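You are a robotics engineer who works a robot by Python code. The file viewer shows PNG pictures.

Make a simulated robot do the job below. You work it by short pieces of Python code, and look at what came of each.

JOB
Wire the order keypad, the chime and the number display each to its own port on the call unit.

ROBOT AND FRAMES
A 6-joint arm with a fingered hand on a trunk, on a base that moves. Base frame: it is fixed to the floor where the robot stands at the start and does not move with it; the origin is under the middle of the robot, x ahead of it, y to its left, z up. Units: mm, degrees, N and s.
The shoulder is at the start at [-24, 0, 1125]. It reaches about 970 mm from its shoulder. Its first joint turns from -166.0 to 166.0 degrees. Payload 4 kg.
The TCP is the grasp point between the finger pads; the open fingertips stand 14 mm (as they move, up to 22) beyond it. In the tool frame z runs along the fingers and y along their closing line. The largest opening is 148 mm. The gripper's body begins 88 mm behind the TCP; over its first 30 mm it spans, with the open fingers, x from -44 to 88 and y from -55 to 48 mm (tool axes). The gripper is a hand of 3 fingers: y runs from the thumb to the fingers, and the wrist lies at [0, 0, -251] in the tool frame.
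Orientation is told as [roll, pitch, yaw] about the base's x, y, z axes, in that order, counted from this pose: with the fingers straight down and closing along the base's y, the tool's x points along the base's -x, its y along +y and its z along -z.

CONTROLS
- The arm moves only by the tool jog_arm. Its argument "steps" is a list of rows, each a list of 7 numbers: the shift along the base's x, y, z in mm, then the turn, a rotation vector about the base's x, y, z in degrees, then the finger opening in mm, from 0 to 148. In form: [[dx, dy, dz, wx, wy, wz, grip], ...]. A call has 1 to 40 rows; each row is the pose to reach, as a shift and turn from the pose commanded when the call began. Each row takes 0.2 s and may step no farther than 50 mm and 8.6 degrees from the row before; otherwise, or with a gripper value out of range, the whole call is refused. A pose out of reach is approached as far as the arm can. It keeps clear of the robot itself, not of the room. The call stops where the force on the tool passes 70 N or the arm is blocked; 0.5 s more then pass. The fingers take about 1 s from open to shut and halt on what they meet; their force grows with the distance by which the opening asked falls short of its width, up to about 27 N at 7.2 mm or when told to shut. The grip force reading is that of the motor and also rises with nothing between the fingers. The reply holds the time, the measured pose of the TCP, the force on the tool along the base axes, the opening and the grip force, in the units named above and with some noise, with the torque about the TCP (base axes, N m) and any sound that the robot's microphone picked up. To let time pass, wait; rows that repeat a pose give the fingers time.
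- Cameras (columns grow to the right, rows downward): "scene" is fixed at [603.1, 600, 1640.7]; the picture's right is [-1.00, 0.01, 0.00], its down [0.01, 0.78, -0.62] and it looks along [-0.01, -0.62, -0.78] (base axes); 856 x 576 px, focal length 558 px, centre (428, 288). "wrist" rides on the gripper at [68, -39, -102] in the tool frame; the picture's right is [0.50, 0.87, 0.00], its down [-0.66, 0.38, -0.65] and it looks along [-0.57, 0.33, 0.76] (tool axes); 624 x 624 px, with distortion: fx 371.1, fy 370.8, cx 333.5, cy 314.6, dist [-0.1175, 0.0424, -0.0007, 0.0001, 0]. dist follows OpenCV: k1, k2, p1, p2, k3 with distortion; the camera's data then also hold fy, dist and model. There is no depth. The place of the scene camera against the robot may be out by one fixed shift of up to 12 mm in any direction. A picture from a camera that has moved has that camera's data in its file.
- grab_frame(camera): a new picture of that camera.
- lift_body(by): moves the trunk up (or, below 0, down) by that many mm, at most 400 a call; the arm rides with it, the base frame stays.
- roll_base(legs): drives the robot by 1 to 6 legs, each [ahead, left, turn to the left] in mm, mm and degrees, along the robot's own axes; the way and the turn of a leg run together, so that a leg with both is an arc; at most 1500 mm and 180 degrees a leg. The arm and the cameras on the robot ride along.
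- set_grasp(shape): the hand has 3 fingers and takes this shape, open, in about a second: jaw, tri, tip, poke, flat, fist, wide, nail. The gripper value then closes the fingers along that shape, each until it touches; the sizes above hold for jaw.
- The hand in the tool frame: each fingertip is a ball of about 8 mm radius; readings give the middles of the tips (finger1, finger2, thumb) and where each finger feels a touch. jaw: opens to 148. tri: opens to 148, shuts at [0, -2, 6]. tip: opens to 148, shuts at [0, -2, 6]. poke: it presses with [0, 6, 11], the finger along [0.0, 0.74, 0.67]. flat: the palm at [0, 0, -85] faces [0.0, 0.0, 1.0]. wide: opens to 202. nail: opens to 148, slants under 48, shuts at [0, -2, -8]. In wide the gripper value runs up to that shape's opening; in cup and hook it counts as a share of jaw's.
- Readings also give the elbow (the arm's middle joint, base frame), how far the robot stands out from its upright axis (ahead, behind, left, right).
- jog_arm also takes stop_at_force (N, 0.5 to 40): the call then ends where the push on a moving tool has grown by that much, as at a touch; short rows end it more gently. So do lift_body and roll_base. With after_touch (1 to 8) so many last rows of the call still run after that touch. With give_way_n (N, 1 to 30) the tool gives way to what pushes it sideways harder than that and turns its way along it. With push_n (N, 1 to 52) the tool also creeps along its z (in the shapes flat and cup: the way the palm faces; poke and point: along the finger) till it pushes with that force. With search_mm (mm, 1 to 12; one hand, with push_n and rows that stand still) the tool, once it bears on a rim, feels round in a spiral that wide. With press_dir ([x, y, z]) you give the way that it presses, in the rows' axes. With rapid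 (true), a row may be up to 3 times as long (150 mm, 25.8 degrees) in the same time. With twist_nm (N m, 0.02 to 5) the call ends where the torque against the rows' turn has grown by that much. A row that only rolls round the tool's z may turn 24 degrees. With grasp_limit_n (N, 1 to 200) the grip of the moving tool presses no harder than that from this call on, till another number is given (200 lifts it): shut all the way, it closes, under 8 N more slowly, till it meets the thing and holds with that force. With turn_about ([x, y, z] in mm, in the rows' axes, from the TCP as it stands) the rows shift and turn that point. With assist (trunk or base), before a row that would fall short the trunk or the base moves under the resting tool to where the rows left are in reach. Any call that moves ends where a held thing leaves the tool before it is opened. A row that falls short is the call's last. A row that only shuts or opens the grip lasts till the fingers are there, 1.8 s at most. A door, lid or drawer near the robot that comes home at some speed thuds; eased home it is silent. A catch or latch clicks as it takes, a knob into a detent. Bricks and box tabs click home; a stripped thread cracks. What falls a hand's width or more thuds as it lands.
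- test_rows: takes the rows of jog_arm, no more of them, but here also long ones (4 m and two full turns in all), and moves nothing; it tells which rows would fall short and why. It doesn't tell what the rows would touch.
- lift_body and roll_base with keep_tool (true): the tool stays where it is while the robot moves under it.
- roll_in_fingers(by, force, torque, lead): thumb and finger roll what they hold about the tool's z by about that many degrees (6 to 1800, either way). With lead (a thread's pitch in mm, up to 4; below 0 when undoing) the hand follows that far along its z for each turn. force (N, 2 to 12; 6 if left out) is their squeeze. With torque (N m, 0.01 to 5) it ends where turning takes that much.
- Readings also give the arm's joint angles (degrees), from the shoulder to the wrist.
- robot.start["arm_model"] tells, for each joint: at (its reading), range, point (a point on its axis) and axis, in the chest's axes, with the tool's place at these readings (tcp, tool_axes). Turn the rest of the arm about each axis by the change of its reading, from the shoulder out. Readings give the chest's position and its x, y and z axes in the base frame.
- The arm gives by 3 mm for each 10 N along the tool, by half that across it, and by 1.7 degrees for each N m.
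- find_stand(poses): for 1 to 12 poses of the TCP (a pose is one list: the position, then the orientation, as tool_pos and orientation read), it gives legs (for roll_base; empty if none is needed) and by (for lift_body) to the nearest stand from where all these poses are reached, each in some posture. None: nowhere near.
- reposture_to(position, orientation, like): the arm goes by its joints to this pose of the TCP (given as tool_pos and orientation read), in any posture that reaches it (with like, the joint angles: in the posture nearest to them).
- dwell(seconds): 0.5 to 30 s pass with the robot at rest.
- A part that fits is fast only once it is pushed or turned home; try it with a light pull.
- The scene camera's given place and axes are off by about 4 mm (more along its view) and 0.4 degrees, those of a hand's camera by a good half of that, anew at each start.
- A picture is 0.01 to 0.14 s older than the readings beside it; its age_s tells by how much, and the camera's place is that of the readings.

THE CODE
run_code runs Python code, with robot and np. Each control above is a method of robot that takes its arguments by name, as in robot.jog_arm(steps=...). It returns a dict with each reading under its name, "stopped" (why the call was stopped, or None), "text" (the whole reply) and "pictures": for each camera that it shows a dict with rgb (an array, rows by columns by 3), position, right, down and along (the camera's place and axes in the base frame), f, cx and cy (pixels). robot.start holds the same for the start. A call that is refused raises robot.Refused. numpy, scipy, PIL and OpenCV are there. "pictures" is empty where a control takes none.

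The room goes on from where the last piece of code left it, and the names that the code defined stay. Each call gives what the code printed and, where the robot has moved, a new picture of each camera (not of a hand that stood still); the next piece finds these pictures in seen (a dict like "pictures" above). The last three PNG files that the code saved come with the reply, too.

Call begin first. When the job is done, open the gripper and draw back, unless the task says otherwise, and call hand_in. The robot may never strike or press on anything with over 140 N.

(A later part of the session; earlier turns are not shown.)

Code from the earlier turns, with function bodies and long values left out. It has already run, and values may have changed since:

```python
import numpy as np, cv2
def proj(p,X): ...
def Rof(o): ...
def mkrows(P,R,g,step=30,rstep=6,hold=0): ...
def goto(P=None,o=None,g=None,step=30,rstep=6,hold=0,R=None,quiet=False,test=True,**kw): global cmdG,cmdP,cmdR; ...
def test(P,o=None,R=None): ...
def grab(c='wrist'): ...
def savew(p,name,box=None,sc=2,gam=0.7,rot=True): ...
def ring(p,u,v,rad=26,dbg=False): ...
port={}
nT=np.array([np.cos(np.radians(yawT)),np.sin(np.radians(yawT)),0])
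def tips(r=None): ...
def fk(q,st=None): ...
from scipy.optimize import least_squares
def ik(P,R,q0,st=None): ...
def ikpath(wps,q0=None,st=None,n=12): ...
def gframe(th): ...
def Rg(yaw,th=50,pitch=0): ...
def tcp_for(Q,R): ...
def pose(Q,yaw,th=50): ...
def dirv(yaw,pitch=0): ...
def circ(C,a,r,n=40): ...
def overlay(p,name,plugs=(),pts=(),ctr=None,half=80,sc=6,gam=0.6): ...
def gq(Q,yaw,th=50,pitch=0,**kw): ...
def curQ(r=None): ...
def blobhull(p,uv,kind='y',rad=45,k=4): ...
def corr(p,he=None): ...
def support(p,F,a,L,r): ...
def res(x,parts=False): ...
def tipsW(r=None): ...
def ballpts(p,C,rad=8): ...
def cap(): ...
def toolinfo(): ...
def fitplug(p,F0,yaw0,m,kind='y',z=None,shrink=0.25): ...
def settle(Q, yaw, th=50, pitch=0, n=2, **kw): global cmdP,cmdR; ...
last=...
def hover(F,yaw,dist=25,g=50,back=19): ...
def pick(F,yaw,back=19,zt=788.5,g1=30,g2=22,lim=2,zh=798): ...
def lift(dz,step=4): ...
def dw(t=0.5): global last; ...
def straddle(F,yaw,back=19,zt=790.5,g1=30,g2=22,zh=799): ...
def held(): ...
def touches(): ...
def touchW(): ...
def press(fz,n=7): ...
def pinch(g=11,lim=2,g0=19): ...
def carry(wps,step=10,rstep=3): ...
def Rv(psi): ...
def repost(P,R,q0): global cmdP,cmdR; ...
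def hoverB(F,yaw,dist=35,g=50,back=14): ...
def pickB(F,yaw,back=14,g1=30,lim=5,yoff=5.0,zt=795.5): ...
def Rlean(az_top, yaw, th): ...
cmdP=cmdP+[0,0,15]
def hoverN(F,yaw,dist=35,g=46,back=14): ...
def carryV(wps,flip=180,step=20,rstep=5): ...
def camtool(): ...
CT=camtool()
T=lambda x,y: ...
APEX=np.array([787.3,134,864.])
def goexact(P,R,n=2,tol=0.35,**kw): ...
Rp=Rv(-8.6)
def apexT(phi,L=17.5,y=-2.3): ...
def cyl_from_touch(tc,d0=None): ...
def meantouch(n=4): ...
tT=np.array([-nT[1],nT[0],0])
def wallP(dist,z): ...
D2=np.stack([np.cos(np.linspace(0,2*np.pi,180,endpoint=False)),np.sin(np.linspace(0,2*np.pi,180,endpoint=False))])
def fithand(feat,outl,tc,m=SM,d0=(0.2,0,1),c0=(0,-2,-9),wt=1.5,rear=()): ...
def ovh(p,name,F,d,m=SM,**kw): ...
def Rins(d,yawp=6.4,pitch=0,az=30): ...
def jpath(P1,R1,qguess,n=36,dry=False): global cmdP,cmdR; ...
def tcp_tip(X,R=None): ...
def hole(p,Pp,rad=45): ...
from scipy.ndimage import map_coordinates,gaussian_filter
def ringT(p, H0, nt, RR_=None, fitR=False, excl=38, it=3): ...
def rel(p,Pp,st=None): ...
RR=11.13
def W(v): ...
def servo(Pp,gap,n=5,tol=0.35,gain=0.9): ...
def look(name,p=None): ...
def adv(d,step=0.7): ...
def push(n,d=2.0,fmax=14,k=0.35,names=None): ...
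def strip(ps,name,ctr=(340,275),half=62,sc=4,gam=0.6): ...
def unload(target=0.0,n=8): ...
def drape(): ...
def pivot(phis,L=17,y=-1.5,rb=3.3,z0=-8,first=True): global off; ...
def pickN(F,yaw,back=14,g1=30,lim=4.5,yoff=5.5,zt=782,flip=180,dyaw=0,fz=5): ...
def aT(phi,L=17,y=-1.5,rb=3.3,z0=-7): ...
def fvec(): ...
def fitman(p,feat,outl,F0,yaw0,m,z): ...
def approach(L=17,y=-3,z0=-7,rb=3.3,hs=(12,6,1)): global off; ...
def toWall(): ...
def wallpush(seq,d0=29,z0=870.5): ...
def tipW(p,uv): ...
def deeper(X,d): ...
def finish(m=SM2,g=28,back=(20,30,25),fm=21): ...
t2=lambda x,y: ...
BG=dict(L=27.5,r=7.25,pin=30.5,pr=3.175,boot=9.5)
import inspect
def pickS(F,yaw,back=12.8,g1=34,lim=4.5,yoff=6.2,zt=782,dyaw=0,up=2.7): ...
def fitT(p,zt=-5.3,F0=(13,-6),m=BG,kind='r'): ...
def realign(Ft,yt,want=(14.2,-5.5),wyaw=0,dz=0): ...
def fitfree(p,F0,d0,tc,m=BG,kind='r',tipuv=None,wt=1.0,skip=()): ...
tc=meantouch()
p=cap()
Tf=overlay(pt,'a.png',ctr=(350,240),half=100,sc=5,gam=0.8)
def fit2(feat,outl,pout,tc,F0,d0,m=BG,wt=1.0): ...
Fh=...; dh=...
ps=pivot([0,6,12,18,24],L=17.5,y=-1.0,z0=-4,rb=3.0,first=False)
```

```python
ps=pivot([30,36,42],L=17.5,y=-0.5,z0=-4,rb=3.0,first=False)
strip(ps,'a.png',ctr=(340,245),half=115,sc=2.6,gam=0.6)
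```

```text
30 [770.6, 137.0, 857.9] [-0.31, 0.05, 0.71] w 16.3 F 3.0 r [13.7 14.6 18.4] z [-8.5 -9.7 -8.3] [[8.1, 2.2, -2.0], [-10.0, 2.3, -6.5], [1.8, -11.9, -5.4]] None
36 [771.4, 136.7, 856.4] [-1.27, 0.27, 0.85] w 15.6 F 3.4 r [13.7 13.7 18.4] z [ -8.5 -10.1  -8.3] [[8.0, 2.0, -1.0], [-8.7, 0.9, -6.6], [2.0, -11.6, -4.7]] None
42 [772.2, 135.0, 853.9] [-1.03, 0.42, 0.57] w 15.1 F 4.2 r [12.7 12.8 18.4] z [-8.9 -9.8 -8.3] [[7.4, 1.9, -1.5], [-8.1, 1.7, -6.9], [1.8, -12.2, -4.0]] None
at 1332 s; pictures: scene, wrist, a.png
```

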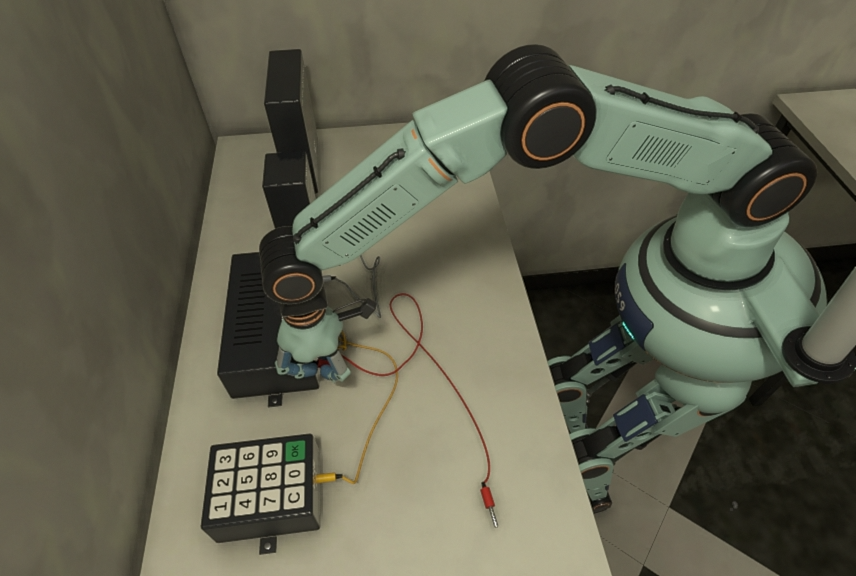

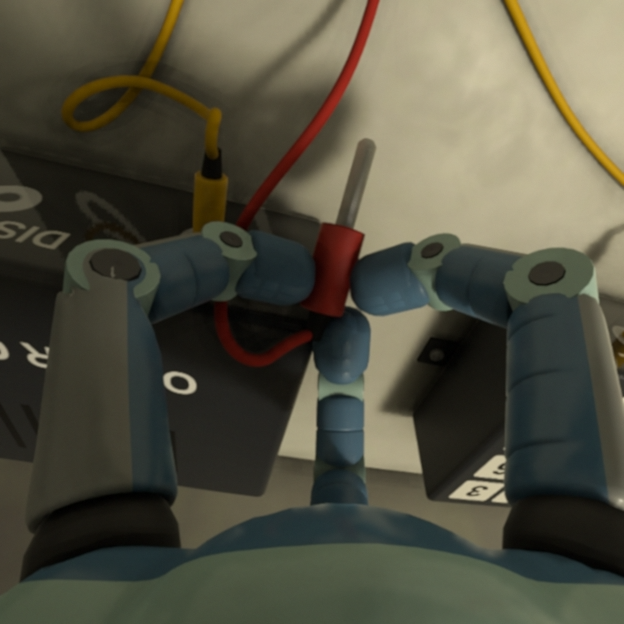

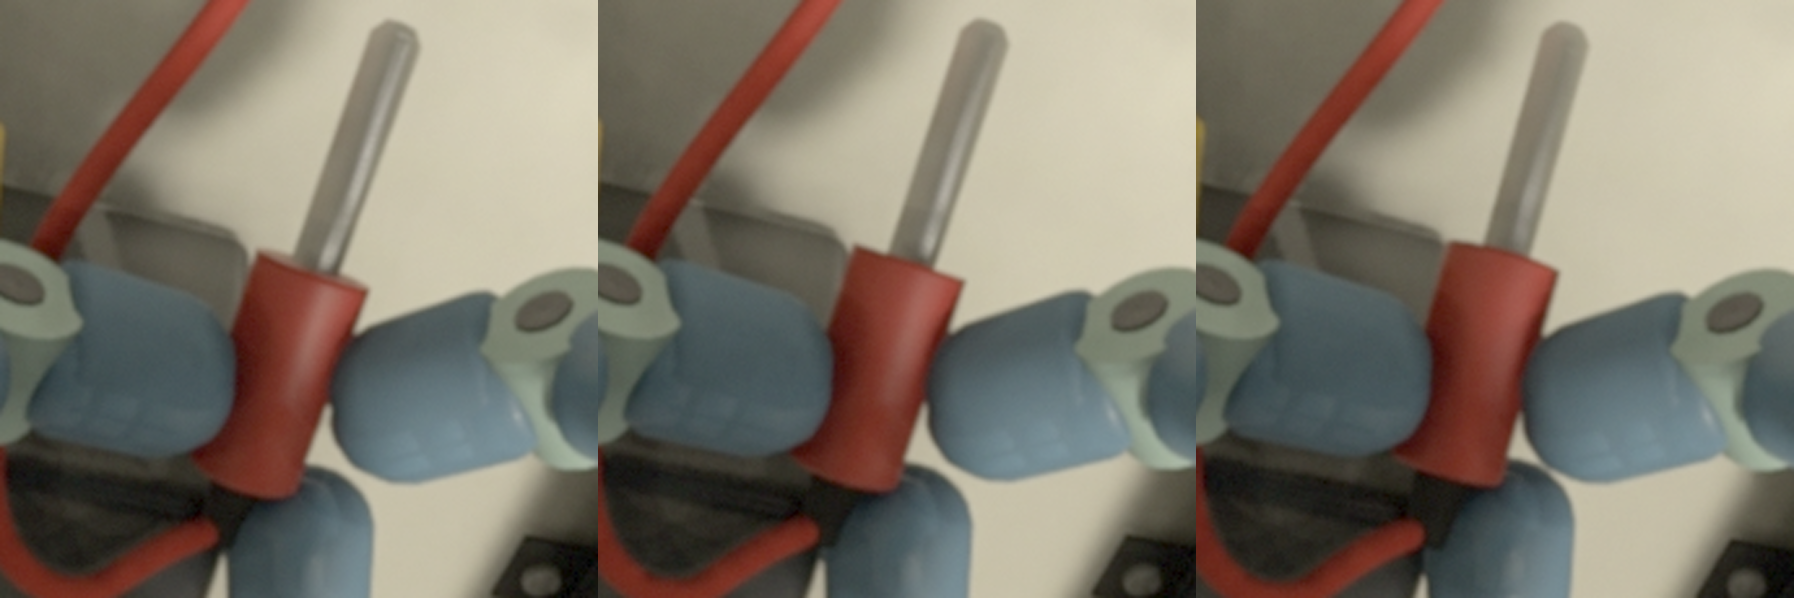

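```python
tc=meantouch();print(tc,tips(),last['fingertips']);p=cap()
pt=dict(CT);pt['rgb']=p['rgb']
Tf=overlay(pt,'a.png',ctr=(340,245),half=115,sc=4,gam=0.55)
R=Rof(last['orientation']);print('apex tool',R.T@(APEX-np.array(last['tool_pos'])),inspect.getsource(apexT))
```

```text
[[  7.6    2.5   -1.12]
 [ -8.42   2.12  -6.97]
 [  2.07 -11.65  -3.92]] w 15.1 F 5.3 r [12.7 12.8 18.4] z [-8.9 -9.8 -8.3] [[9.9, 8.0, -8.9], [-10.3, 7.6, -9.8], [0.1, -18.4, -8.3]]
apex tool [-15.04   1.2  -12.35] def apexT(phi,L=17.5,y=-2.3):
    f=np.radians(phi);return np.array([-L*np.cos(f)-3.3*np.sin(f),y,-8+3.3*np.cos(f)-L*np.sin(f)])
at 1334 s; pictures: scene, wrist, a.png
```

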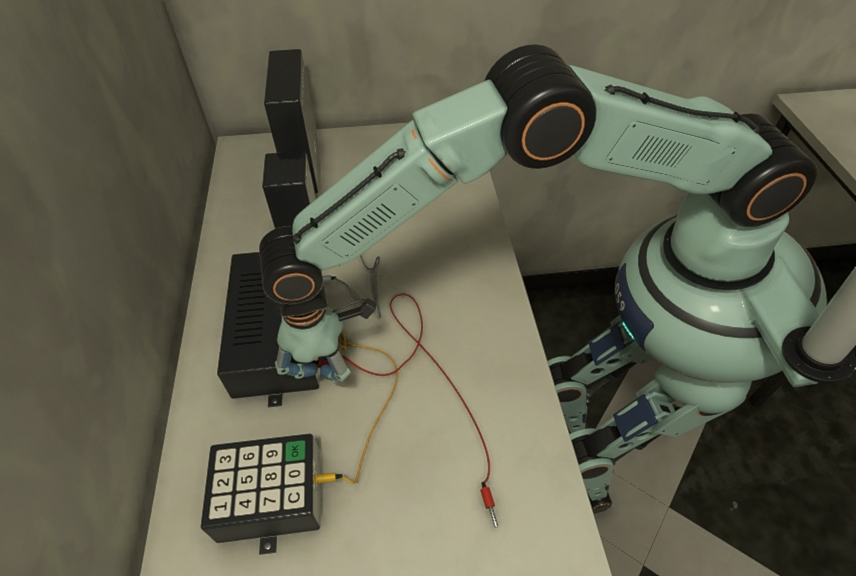

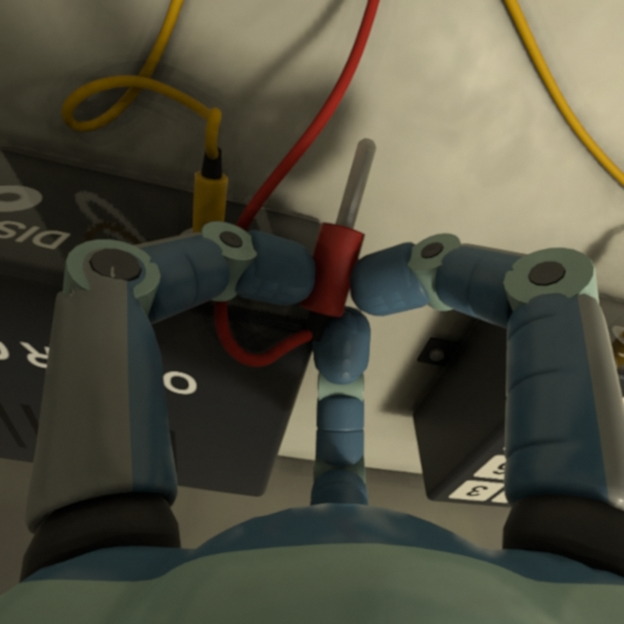

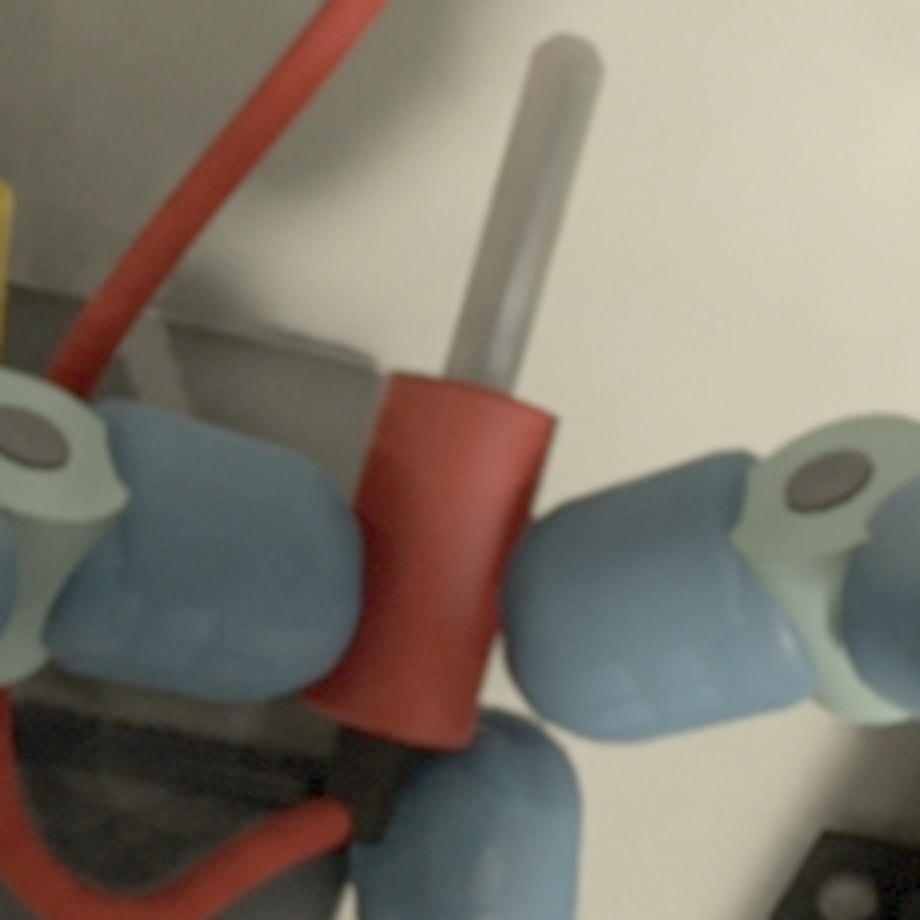

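```python
Fh,dh=fit2([(-27.4,Tf(567,70),1),(0,Tf(473,396),1),(27.5,Tf(387,722),1)],[Tf(*u) for u in [(390,373),(556,418),(360,495),(530,510),(303,695),(470,745),(495,640)]],[Tf(*u) for u in [(527,70),(600,90),(447,360),(518,370)]],tc,np.array([14,-7,5.]),np.array([.8,-.2,.55]))
ovh(p,'b.png',Fh,dh,BG,ctr=(340,245),half=115,sc=4,gam=0.55,pts=[Fh-dh*27.5,Fh-dh*37])
print(Fh-dh*27.5,Fh-dh*37)
for b in last['fingertips']:
    b=np.array(b);s=(Fh-b)@dh;v=b-(Fh-s*dh);print(round(s,1),v.round(1),np.linalg.norm(v).round(1))
```

```text
F [17.38 -6.91  6.58] tip [ 41.7  -11.4   24.44] d [ 0.8  -0.15  0.59] tilt 54.2 az -10 res [-0.1  0.7  0.4 -0.6 -1.1 -0.8 -0.6 -1.1 -1.8 -1.1 -0.8  0.8 -0.5 -0.1 -0.9 -1.2 -1.5  0.2 -0.9  0.2]
stations [13.7, 29.8, 17.7]
[-4.54 -2.85 -9.52] [-12.11  -1.45 -15.09]
17.2 [ 6.2 12.4 -5.4] 14.9
33.8 [-0.7  9.5  3.4] 10.1
20.8 [ -0.7 -14.6  -2.7] 14.8
at 1334 s; pictures: b.png
```

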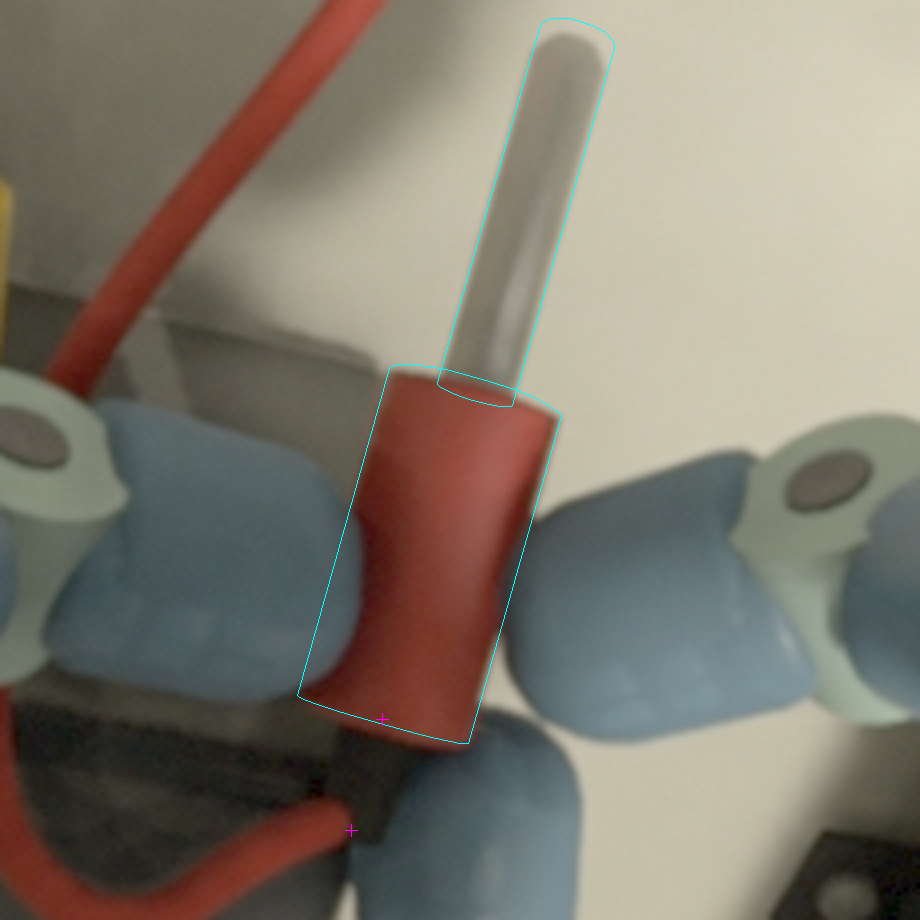

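```python
p0=cap()
goto(cmdP+Rp@np.array([6,1.5,-1]),step=1.5,hold=2,quiet=True);print(tips(),touches());p1=cap()
goto(cmdP+Rp@np.array([10,4,-10]),step=3,hold=2,quiet=True);print(tips(),touches());p2=cap()
goto([745,140,892],step=8,hold=2,quiet=True);print(tips(),touches());p3=cap()
strip([p1,p2,p3],'a.png',ctr=(340,245),half=115,sc=2.6,gam=0.6)
```

```text
w 15.0 F 4.9 r [12.7 12.8 17.4] z [-8.9 -9.8 -8.2] [[7.6, 3.0, -1.1], [-8.3, 2.6, -6.8], [1.8, -11.1, -4.6]]
w 15.0 F 4.3 r [12.7 12.8 17.4] z [-8.9 -9.8 -8.2] [[8.3, 2.6, -1.0], [-8.0, 2.1, -7.6], [1.4, -11.7, -3.9]]
w 15.0 F 3.9 r [12.7 12.8 17.4] z [-8.9 -9.8 -8.2] [[8.0, 1.9, -0.7], [-7.9, 2.1, -7.2], [1.7, -12.6, -4.6]]
at 1338 s; pictures: scene, wrist, a.png
```

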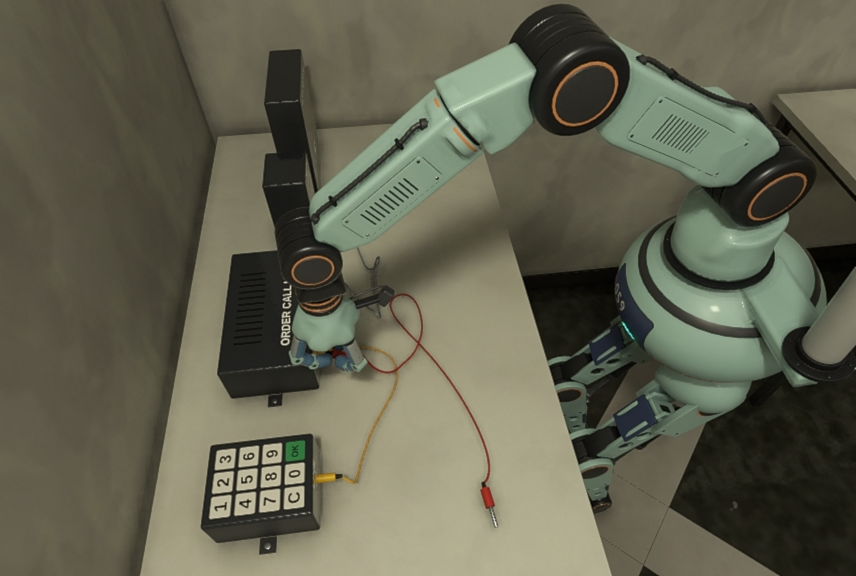

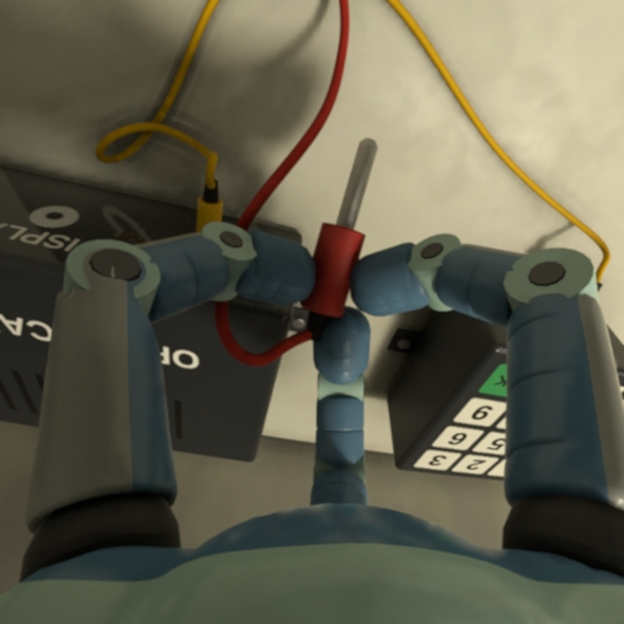

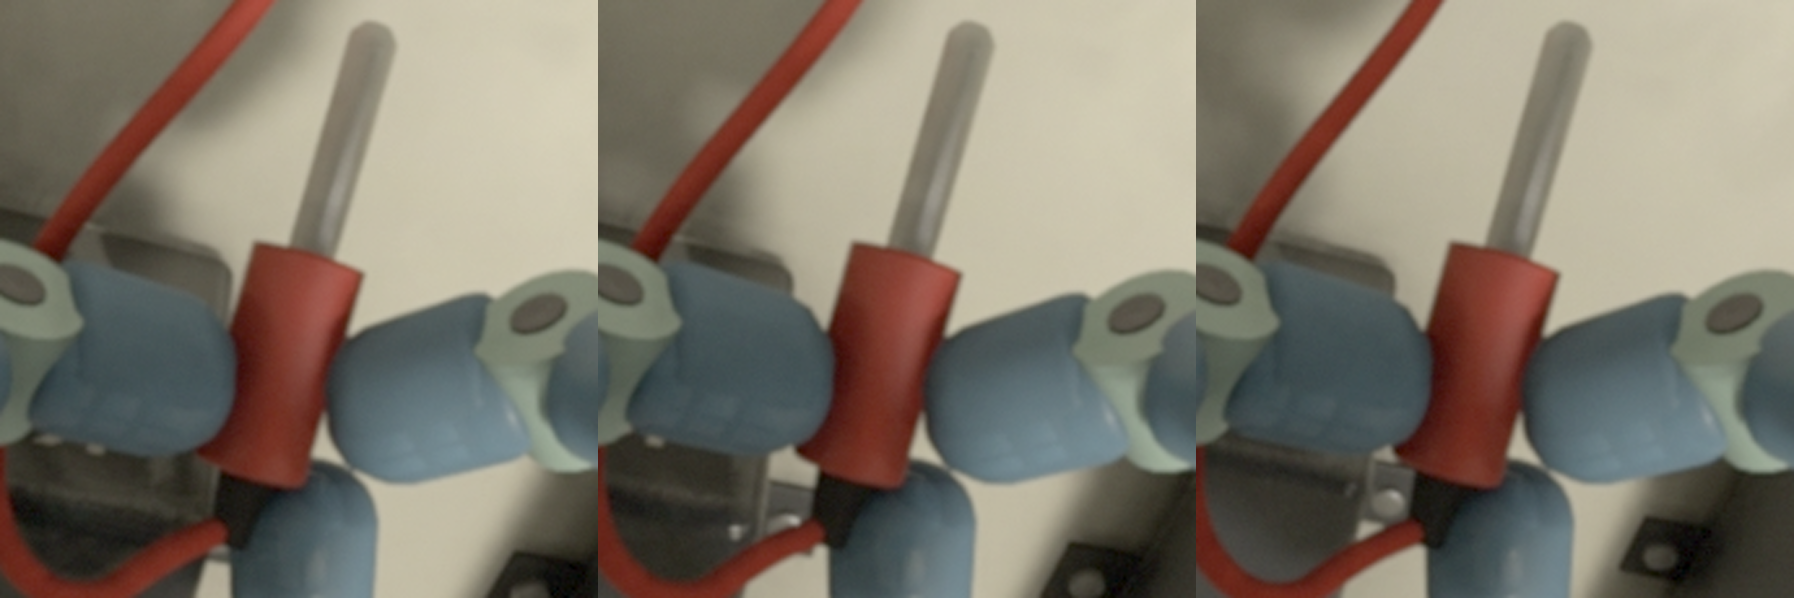

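```python
for psi,P_ in [(-70,[730,120,895]),(-130,[715,90,895]),(-183.6,[695,40,890])]:
    r=goto(P_,R=Rv(psi),rstep=5,hold=1,quiet=True);print(r['tool_pos'],r['joint angles'],tips(),touches(),r['stopped'])
    if r['stopped'] or not held():break
p=cap();strip([p3,p],'a.png',ctr=(340,245),half=115,sc=2.6,gam=0.6)
Pp=port['uD'];tipT=Fh+dh*30.5
for az in [-40,-25,-10,5,20,35]:
    Ri=Rins(dh,az=az)
    for gs in [[4,50,0,90,0,-15,90],[4,50,0,90,60,20,30],[4,50,0,90,-60,20,150]]:
        q,e=ik(tcp_tip(Pp-nT*10,Ri),Ri,gs);print(az,np.round(q),round(e,2),Ri[:,2],'cam',Ri@(CT['position']-tipT))
```

```text
[729.3, 121.4, 893.9] [-6.9, 41.9, 0.0, 81.0, -1.1, 49.4, -6.4] w 15.0 F 4.2 r [12.7 12.8 17.4] z [-8.9 -9.8 -8.2] [[8.5, 2.1, -1.2], [-8.0, 1.7, -7.3], [2.1, -11.7, -3.6]] None
[714.3, 89.1, 894.7] [-4.2, 39.2, 0.0, 86.4, -0.4, 46.9, 50.6] w 15.0 F 4.8 r [12.7 12.8 17.4] z [-8.9 -9.8 -8.2] [[7.8, 2.7, -0.7], [-8.4, 2.4, -6.9], [1.9, -12.1, -3.5]] None
[694.9, 40.6, 890.0] [0.6, 36.5, 0.0, 93.1, 0.2, 42.7, 98.9] w 15.0 F 4.6 r [12.7 12.8 17.4] z [-8.9 -9.8 -8.2] [[8.0, 2.6, -1.3], [-8.1, 2.5, -6.9], [2.8, -12.2, -4.0]] None
-40 [ 22.  53.   0. 102. -80. -52. 182.] 0.0 [ 0.52  0.63 -0.58] cam [-43.79 -72.88 100.8 ]
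-40 [ 22.  53.   0. 102. 100.  52.   2.] 0.0 [ 0.52  0.63 -0.58] cam [-43.79 -72.88 100.8 ]
-40 [ 22.  53.   0. 102. -80. -52. 182.] 0.0 [ 0.52  0.63 -0.58] cam [-43.79 -72.88 100.8 ]
-25 [ 16.  46.   0. 108. -67. -33. 165.] 0.0 [ 0.55  0.39 -0.74] cam [-48.13 -34.21 117.92]
-25 [ 16.  46.   0. 108. 113.  33. -15.] 0.0 [ 0.55  0.39 -0.74] cam [-48.13 -34.21 117.92]
-25 [ 16.  46.   0. 108. -67. -33. 165.] 0.0 [ 0.55  0.39 -0.74] cam [-48.13 -34.21 117.92]
-10 [  7.  42.   0. 113. -13. -18. 107.] 0.0 [ 0.58  0.05 -0.81] cam [-53.91  17.32 119.1 ]
-10 [  7.  42.   0. 113. 167.  18. -73.] 0.0 [ 0.58  0.05 -0.81] cam [-53.91  17.32 119.1 ]
-10 [  7.  42.   0. 113. -13. -18. 107.] 0.0 [ 0.58  0.05 -0.81] cam [-53.91  17.32 119.1 ]
5 [ -4.  44.   0. 113.  49. -31.  43.] 0.0 [ 0.62 -0.28 -0.73] cam [-59.18  64.32  98.75]
5 [ -4.  44.   0. 113.  49. -31.  43.] 0.0 [ 0.62 -0.28 -0.73] cam [-59.18  64.32  98.75]
5 [  -4.   44.    0.  113. -131.   31.  223.] 0.0 [ 0.62 -0.28 -0.73] cam [-59.18  64.32  98.75]
20 [-11.  50.   0. 109.  64. -49.  25.] 0.0 [ 0.65 -0.51 -0.57] cam [-62.45  93.46  68.97]
20 [-11.  50.   0. 109.  64. -49.  25.] 0.0 [ 0.65 -0.51 -0.57] cam [-62.45  93.46  68.97]
20 [ -11.   50.    0.  109. -116.   49.  205.] 0.0 [ 0.65 -0.51 -0.57] cam [-62.45  93.46  68.97]
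35 [-14.  56.   0. 104.  69. -63.  16.] 0.0 [ 0.66 -0.63 -0.4 ] cam [-64.05 107.76  40.94]
35 [-14.  56.   0. 104.  69. -63.  16.] 0.0 [ 0.66 -0.63 -0.4 ] cam [-64.05 107.76  40.94]
35 [ -14.   56.    0.  104. -111.   63.  196.] 0.0 [ 0.66 -0.63 -0.4 ] cam [-64.05 107.76  40.94]
at 1347 s; pictures: scene, wrist, a.png
```

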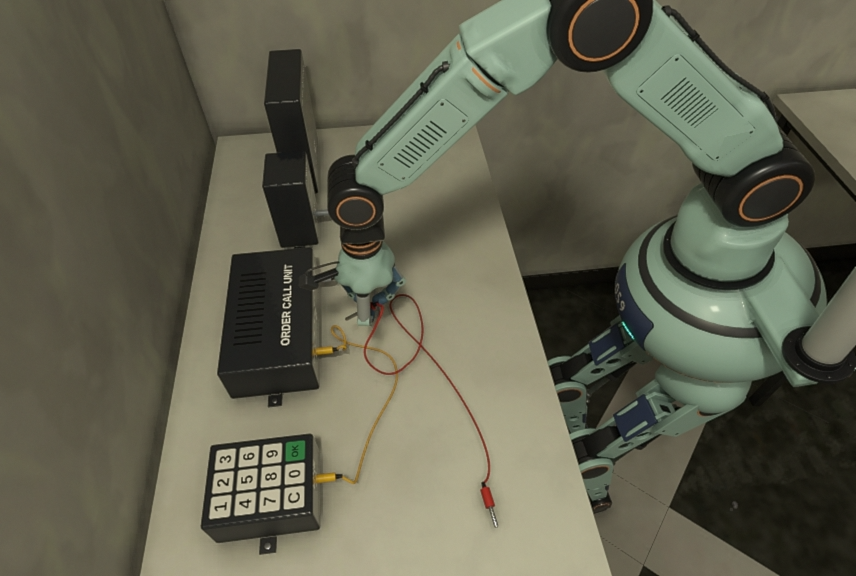

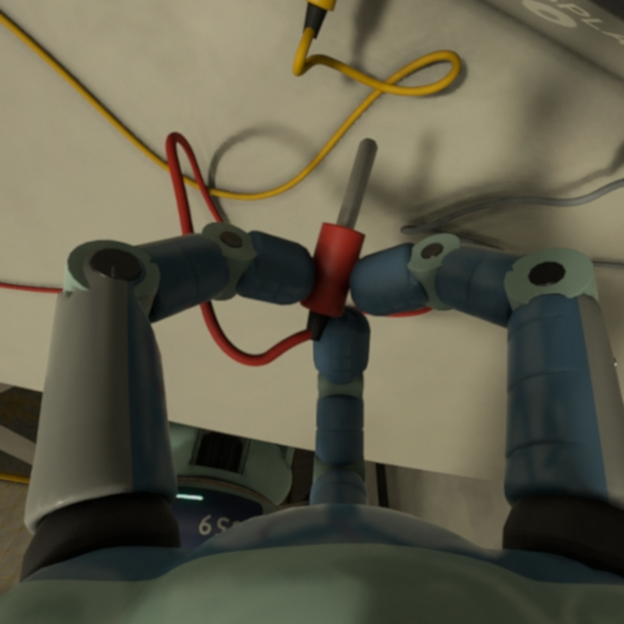

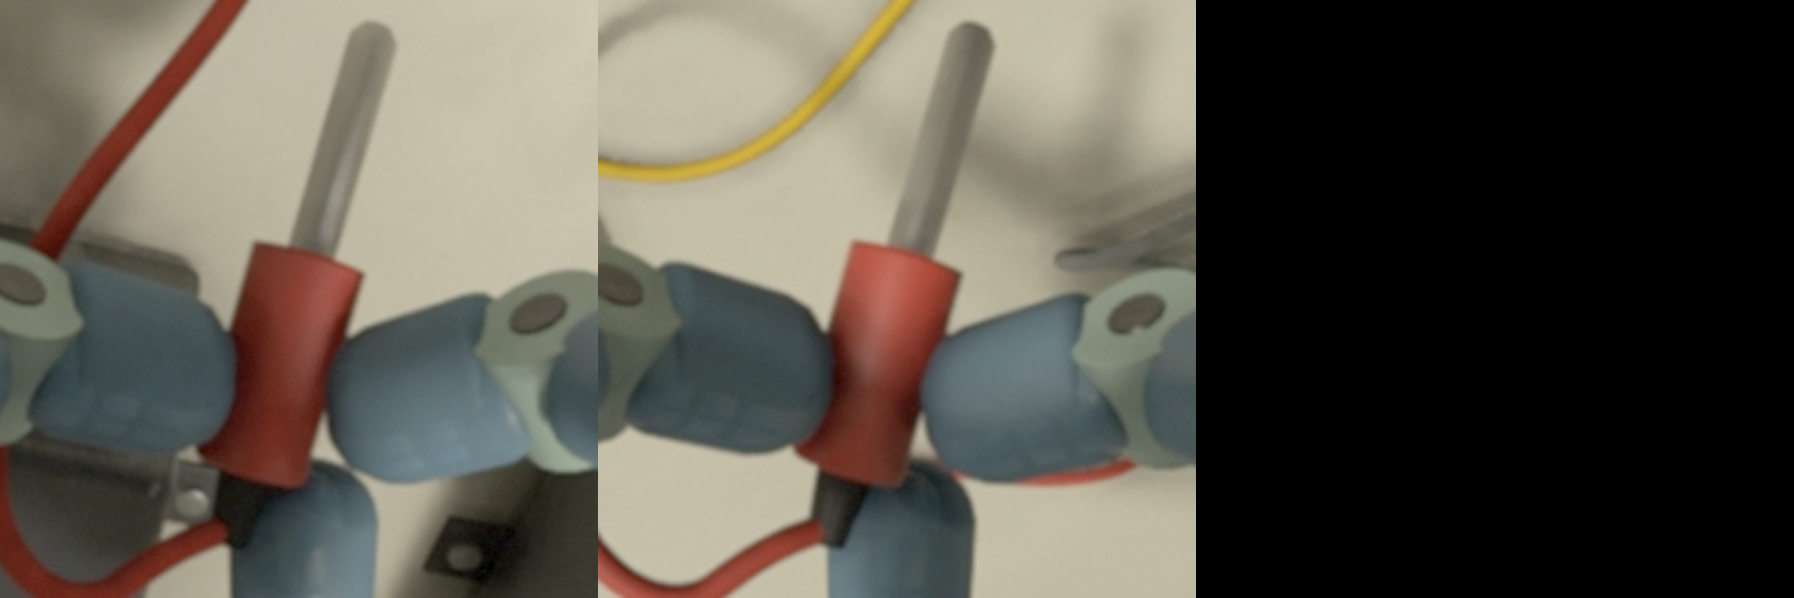

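```python
Ri=Rins(dh,az=-10)
r=jpath(tcp_tip(Pp-nT*55,Ri)+[0,0,35],Ri,[7,42,0,113,-13,-18,107],n=24)
print(tips(),touches())
r=goto(tcp_tip(Pp-nT*25,Ri),R=Ri,step=5,hold=3,stop_at_force=4);print(tips(),touches())
p=cap();pt=dict(CT);pt['rgb']=p['rgb']
R=Rof(last['orientation']);H0=R.T@(Pp-np.array(last['tool_pos']))
Tf=overlay(pt,'a.png',pts=[tipT,H0],ctr=(360,170),half=160,sc=3,gam=0.55)
s=grab('scene');overlay(s,'b.png',pts=[Pp,np.array(last['tool_pos'])+R@tipT],ctr=proj(s,Pp)+[15,0],half=50,sc=9,gam=0.6)
```

```text
jpath [ 1. 36.  0. 93.  0. 43. 99.] -> [  7.  34.   0. 123. -13. -20. 107.]
max step 1.7
every row is in reach
{'stopped': None, 'time_s': 1351.8, 'tool_pos': [698.8, -9.3, 852.8], 'orientation': [-6.4, 35.3, 174.1], 'wrist_force': [0.7, 0.8, 0.1], 'moment': [0.0, 0.0, -0.02], 'gripper_width': 14.6, 'gripper_force': 4.3, 'joint angles': [7.2, 34.3, 0.0, 122.9, -12.7, -20.9, 106.4]}
w 14.6 F 4.3 r [12.7 12.8 17.4] z [-8.9 -9.8 -8.2] [[8.6, 2.1, -1.4], [-7.5, 2.7, -7.7], [1.9, -12.1, -5.4]]
{'stopped': None, 'time_s': 1354.6, 'tool_pos': [728.1, -5.7, 820.0], 'orientation': [-6.4, 35.4, 174.1], 'wrist_force': [-0.2, -0.3, 0.0], 'moment': [-0.02, 0.0, -0.02], 'gripper_width': 14.6, 'gripper_force': 4.6, 'joint angles': [6.7, 40.9, 0.0, 116.0, -11.7, -20.6, 105.9]}
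w 14.6 F 4.6 r [12.7 12.8 17.4] z [-8.9 -9.8 -8.2] [[7.9, 1.2, -1.6], [-7.8, 1.8, -8.4], [1.6, -12.3, -4.2]]
at 1355 s; pictures: scene, wrist, a.png, b.png
```

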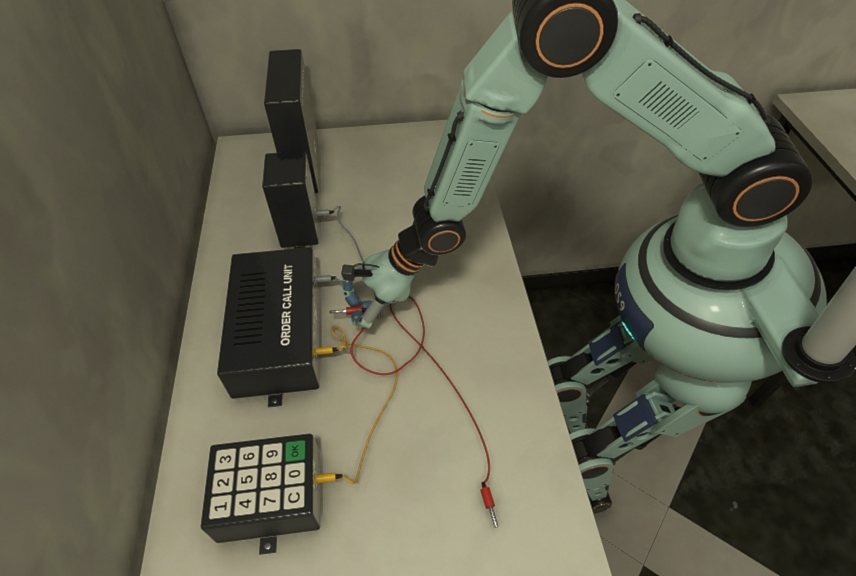

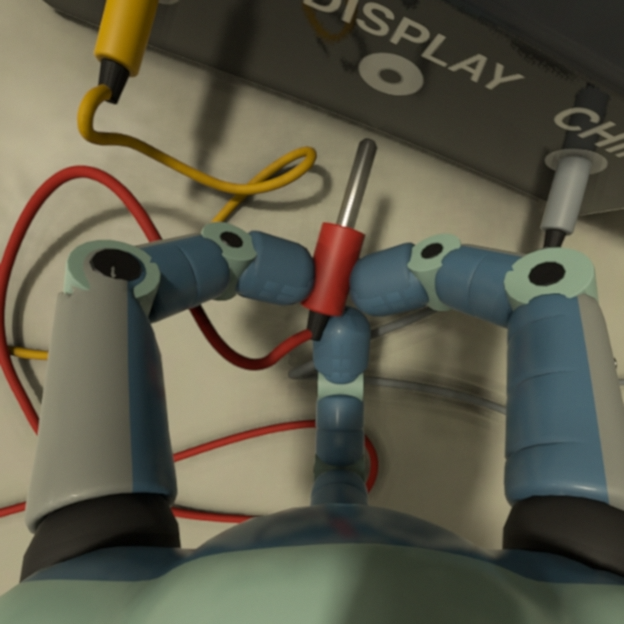

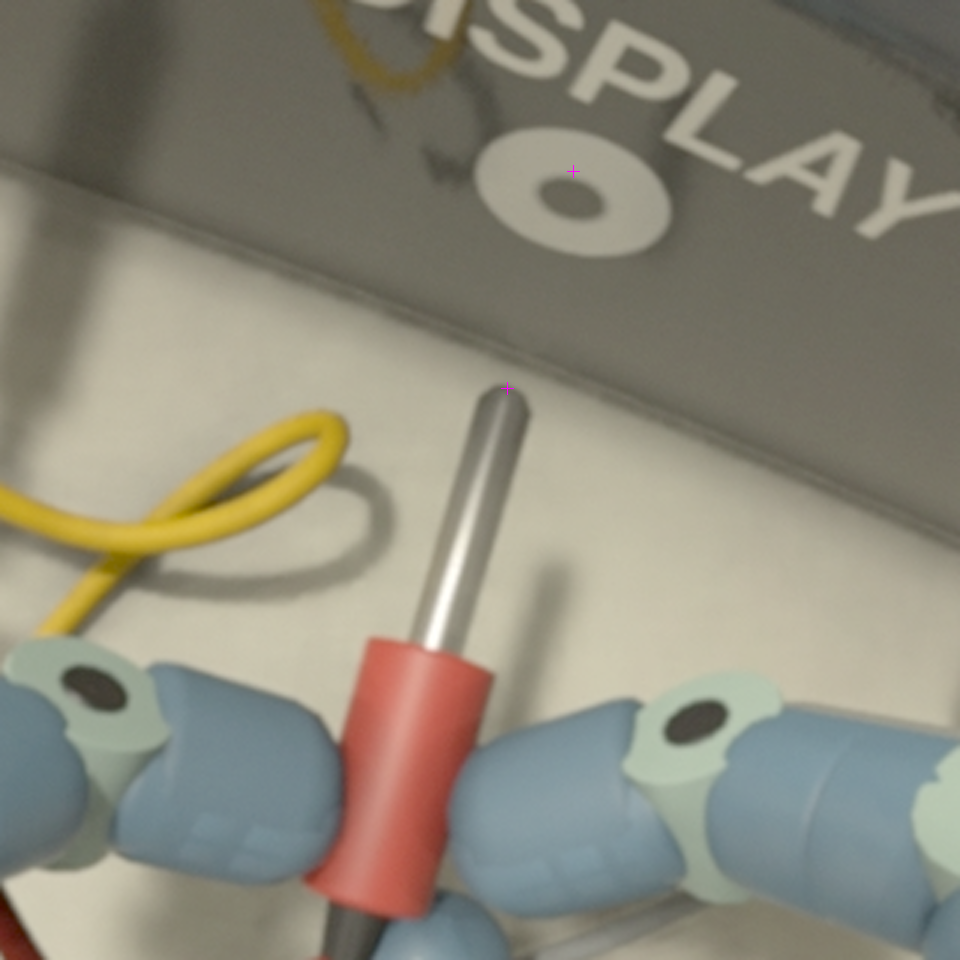

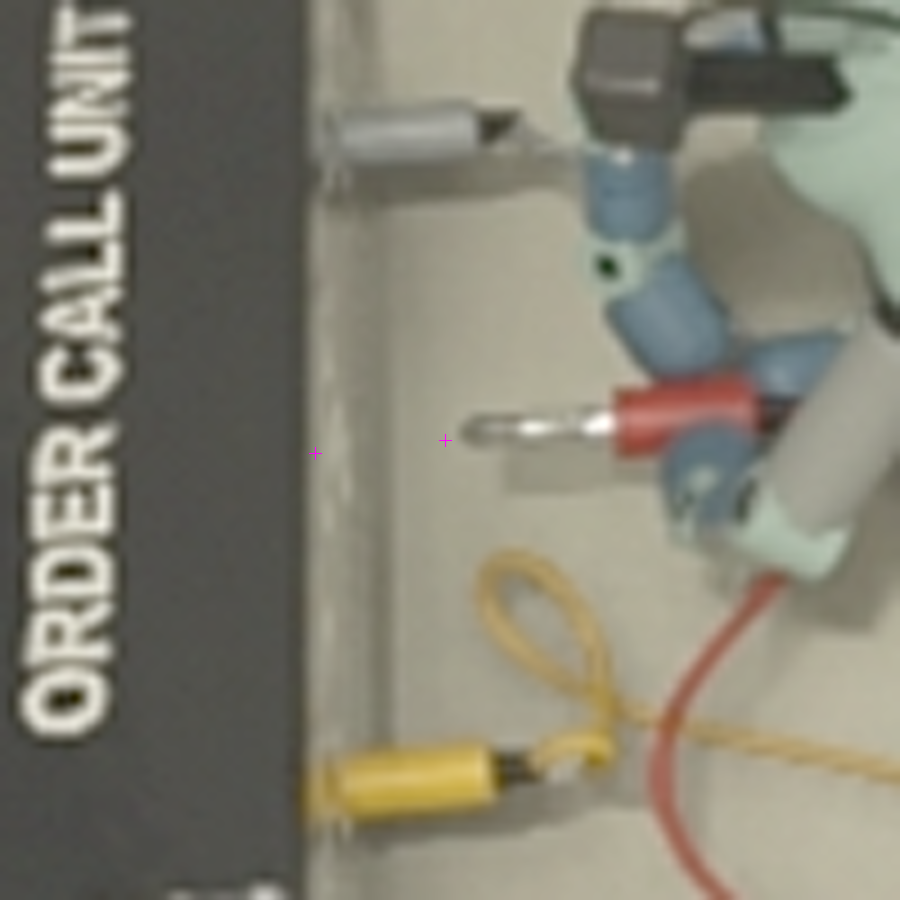

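```python
print(RR,H0)
for RR_ in [11.13,12.0,12.6]:
    Hs=H0+R.T@np.array([-3,0,0]);H,n,e=ringT(p,Hs,R.T@nT,RR_=RR_,excl=0,it=4);Hw=np.array(last['tool_pos'])+R@H
    v=R@(H-tipT);print(RR_,Hw,n,round(e,3),np.array([v@nT,v@tT,v[2]]))
print(Pp,(port['uK']+port['uC'])/2)
def avgscene(n=6):
    L=[grab('scene') for i in range(n)];s=dict(L[0]);s['rgb']=np.mean([l['rgb'] for l in L],0);return s
s=avgscene()
def prof(s,X,off,ch):
    uv=proj(s,X)+off;ys=np.arange(-8,8.01,0.25)
    im=s['rgb']@np.array(ch)
    return uv,ys,np.mean([map_coordinates(im,[uv[1]+ys,uv[0]+dx+0*ys],order=3) for dx in (-1,0,1)],0)
def edges(ys,pr):
    d=np.gradient(pr);i=np.argmax(d);j=np.argmin(d);o=[]
    for k,sg in ((i,1),(j,-1)):
        w=np.clip(sg*d-0.4*sg*d[k],0,None)*(np.abs(ys-ys[k])<1.6);o.append(w@ys/w.sum())
    return np.array(o)
off_s=np.array([2.0,-1.2])
for nm,X,ch in [('yellow',port['uK']-nT*8,[.5,.5,-1]),('yellow',port['uK']-nT*20,[.5,.5,-1]),('grey',port['uC']-nT*8,[-.5,-.5,1]),('grey',port['uC']-nT*20,[-.5,-.5,1])]+[('red',np.array(last['tool_pos'])+R@(Fh-dh*k),[1,-1,0]) for k in (3,6)]+[('pin',np.array(last['tool_pos'])+R@(Fh+dh*k),[-.5,-.5,1]) for k in (8,16,24)]:
    uv,ys,pr=prof(s,X,off_s,ch);e=edges(ys,pr);print(nm,uv.round(1),e.round(2),e.mean().round(2))
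```

```text
11.13 [ 62.23 -14.82  39.87]
11.13 [800.42   4.78 823.97] 90 0.052 [23.81 -1.3  -1.42]
12.0 [806.51   3.51 814.55] 90 0.057 [ 29.72  -3.24 -10.84]
12.6 [810.7    2.64 808.06] 90 0.059 [ 33.79  -4.58 -17.33]
[802.4   5.9 825.1] [801.7    5.3  825.32]
yellow [320.1 349.1] [-2.07  4.76] 1.34
yellow [327.1 348.4] [-1.83  4.77] 1.47
grey [318.9 278.1] [-2.76  4.23] 0.73
grey [325.3 277.5] [-2.73  7.54] 2.41
red [347.6 309.4] [-2.71  4.63] 0.96
red [349.3 309.3] [-2.83  4.66] 0.92
pin [341.5 310. ] [-0.77  2.91] 1.07
pin [337.1 310.5] [-1.16  7.69] 3.27
pin [332.6 310.9] [-1.31  2.06] 0.38
at 1355 s; pictures: none, as the robot has not moved
```

```python
p,H,v=servo(Pp,6,n=4)
pt=dict(CT);pt['rgb']=p['rgb'];R=Rof(last['orientation'])
Tf=overlay(pt,'a.png',pts=[tipT,H],ctr=(365,150),half=90,sc=5,gam=0.55)
s=avgscene();overlay(s,'b.png',ctr=proj(s,Pp)+[15,0],half=50,sc=9,gam=0.6)
def scn(s,X0,X1,kind,n=7):
    im=s['rgb'].astype(float)+3
    ch={'y':(im[...,0]+im[...,1]-2*im[...,2])/im.sum(2),'g':im[...,2]/im.sum(2),'r':(im[...,0]-im[...,1])/im.sum(2)}[kind]
    ys=np.arange(-7,7.01,0.25);P=[]
    for t in np.linspace(0,1,n):
        uv=proj(s,X0+(X1-X0)*t)+off_s;P.append(map_coordinates(ch,[uv[1]+ys,uv[0]+0*ys],order=3))
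    pr=np.mean(P,0);e=edges(ys,pr);return e.round(2),e.mean().round(2)
Pm=(port['uK']+port['uC'])/2
print('y',scn(s,port['uK']-nT*10,port['uK']-nT*20,'y'),'g',scn(s,port['uC']-nT*8,port['uC']-nT*18,'g'))
print('pin front',scn(s,Pm-nT*14,Pm-nT*22,'g'),'pin rear',scn(s,Pm-nT*24,Pm-nT*32,'g'),'body',scn(s,Pm-nT*39,Pm-nT*43,'r'))
```

```text
rel [23.89 -1.32 -1.52] 77 0.04 [0.22, 0.19, 0.01]
rel [7.51 0.09 0.91] 80 0.066 [-0.03, 0.18, -0.2]
rel [-8.62  8.09 33.91] 35 0.404 [0.22, 0.04, 0.13]
rel [ 20.3   -7.77 -23.83] 44 0.399 [0.11, -0.05, 0.2]
y (array([-2.21,  5.94]), np.float64(1.87)) g (array([-1.64,  3.78]), np.float64(1.07))
pin front (array([-6.92, -5.76]), np.float64(-6.34)) pin rear (array([-6.94, -5.85]), np.float64(-6.39)) body (array([-5.52, -6.84]), np.float64(-6.18))
at 1362 s; pictures: scene, wrist, a.png, b.png
```

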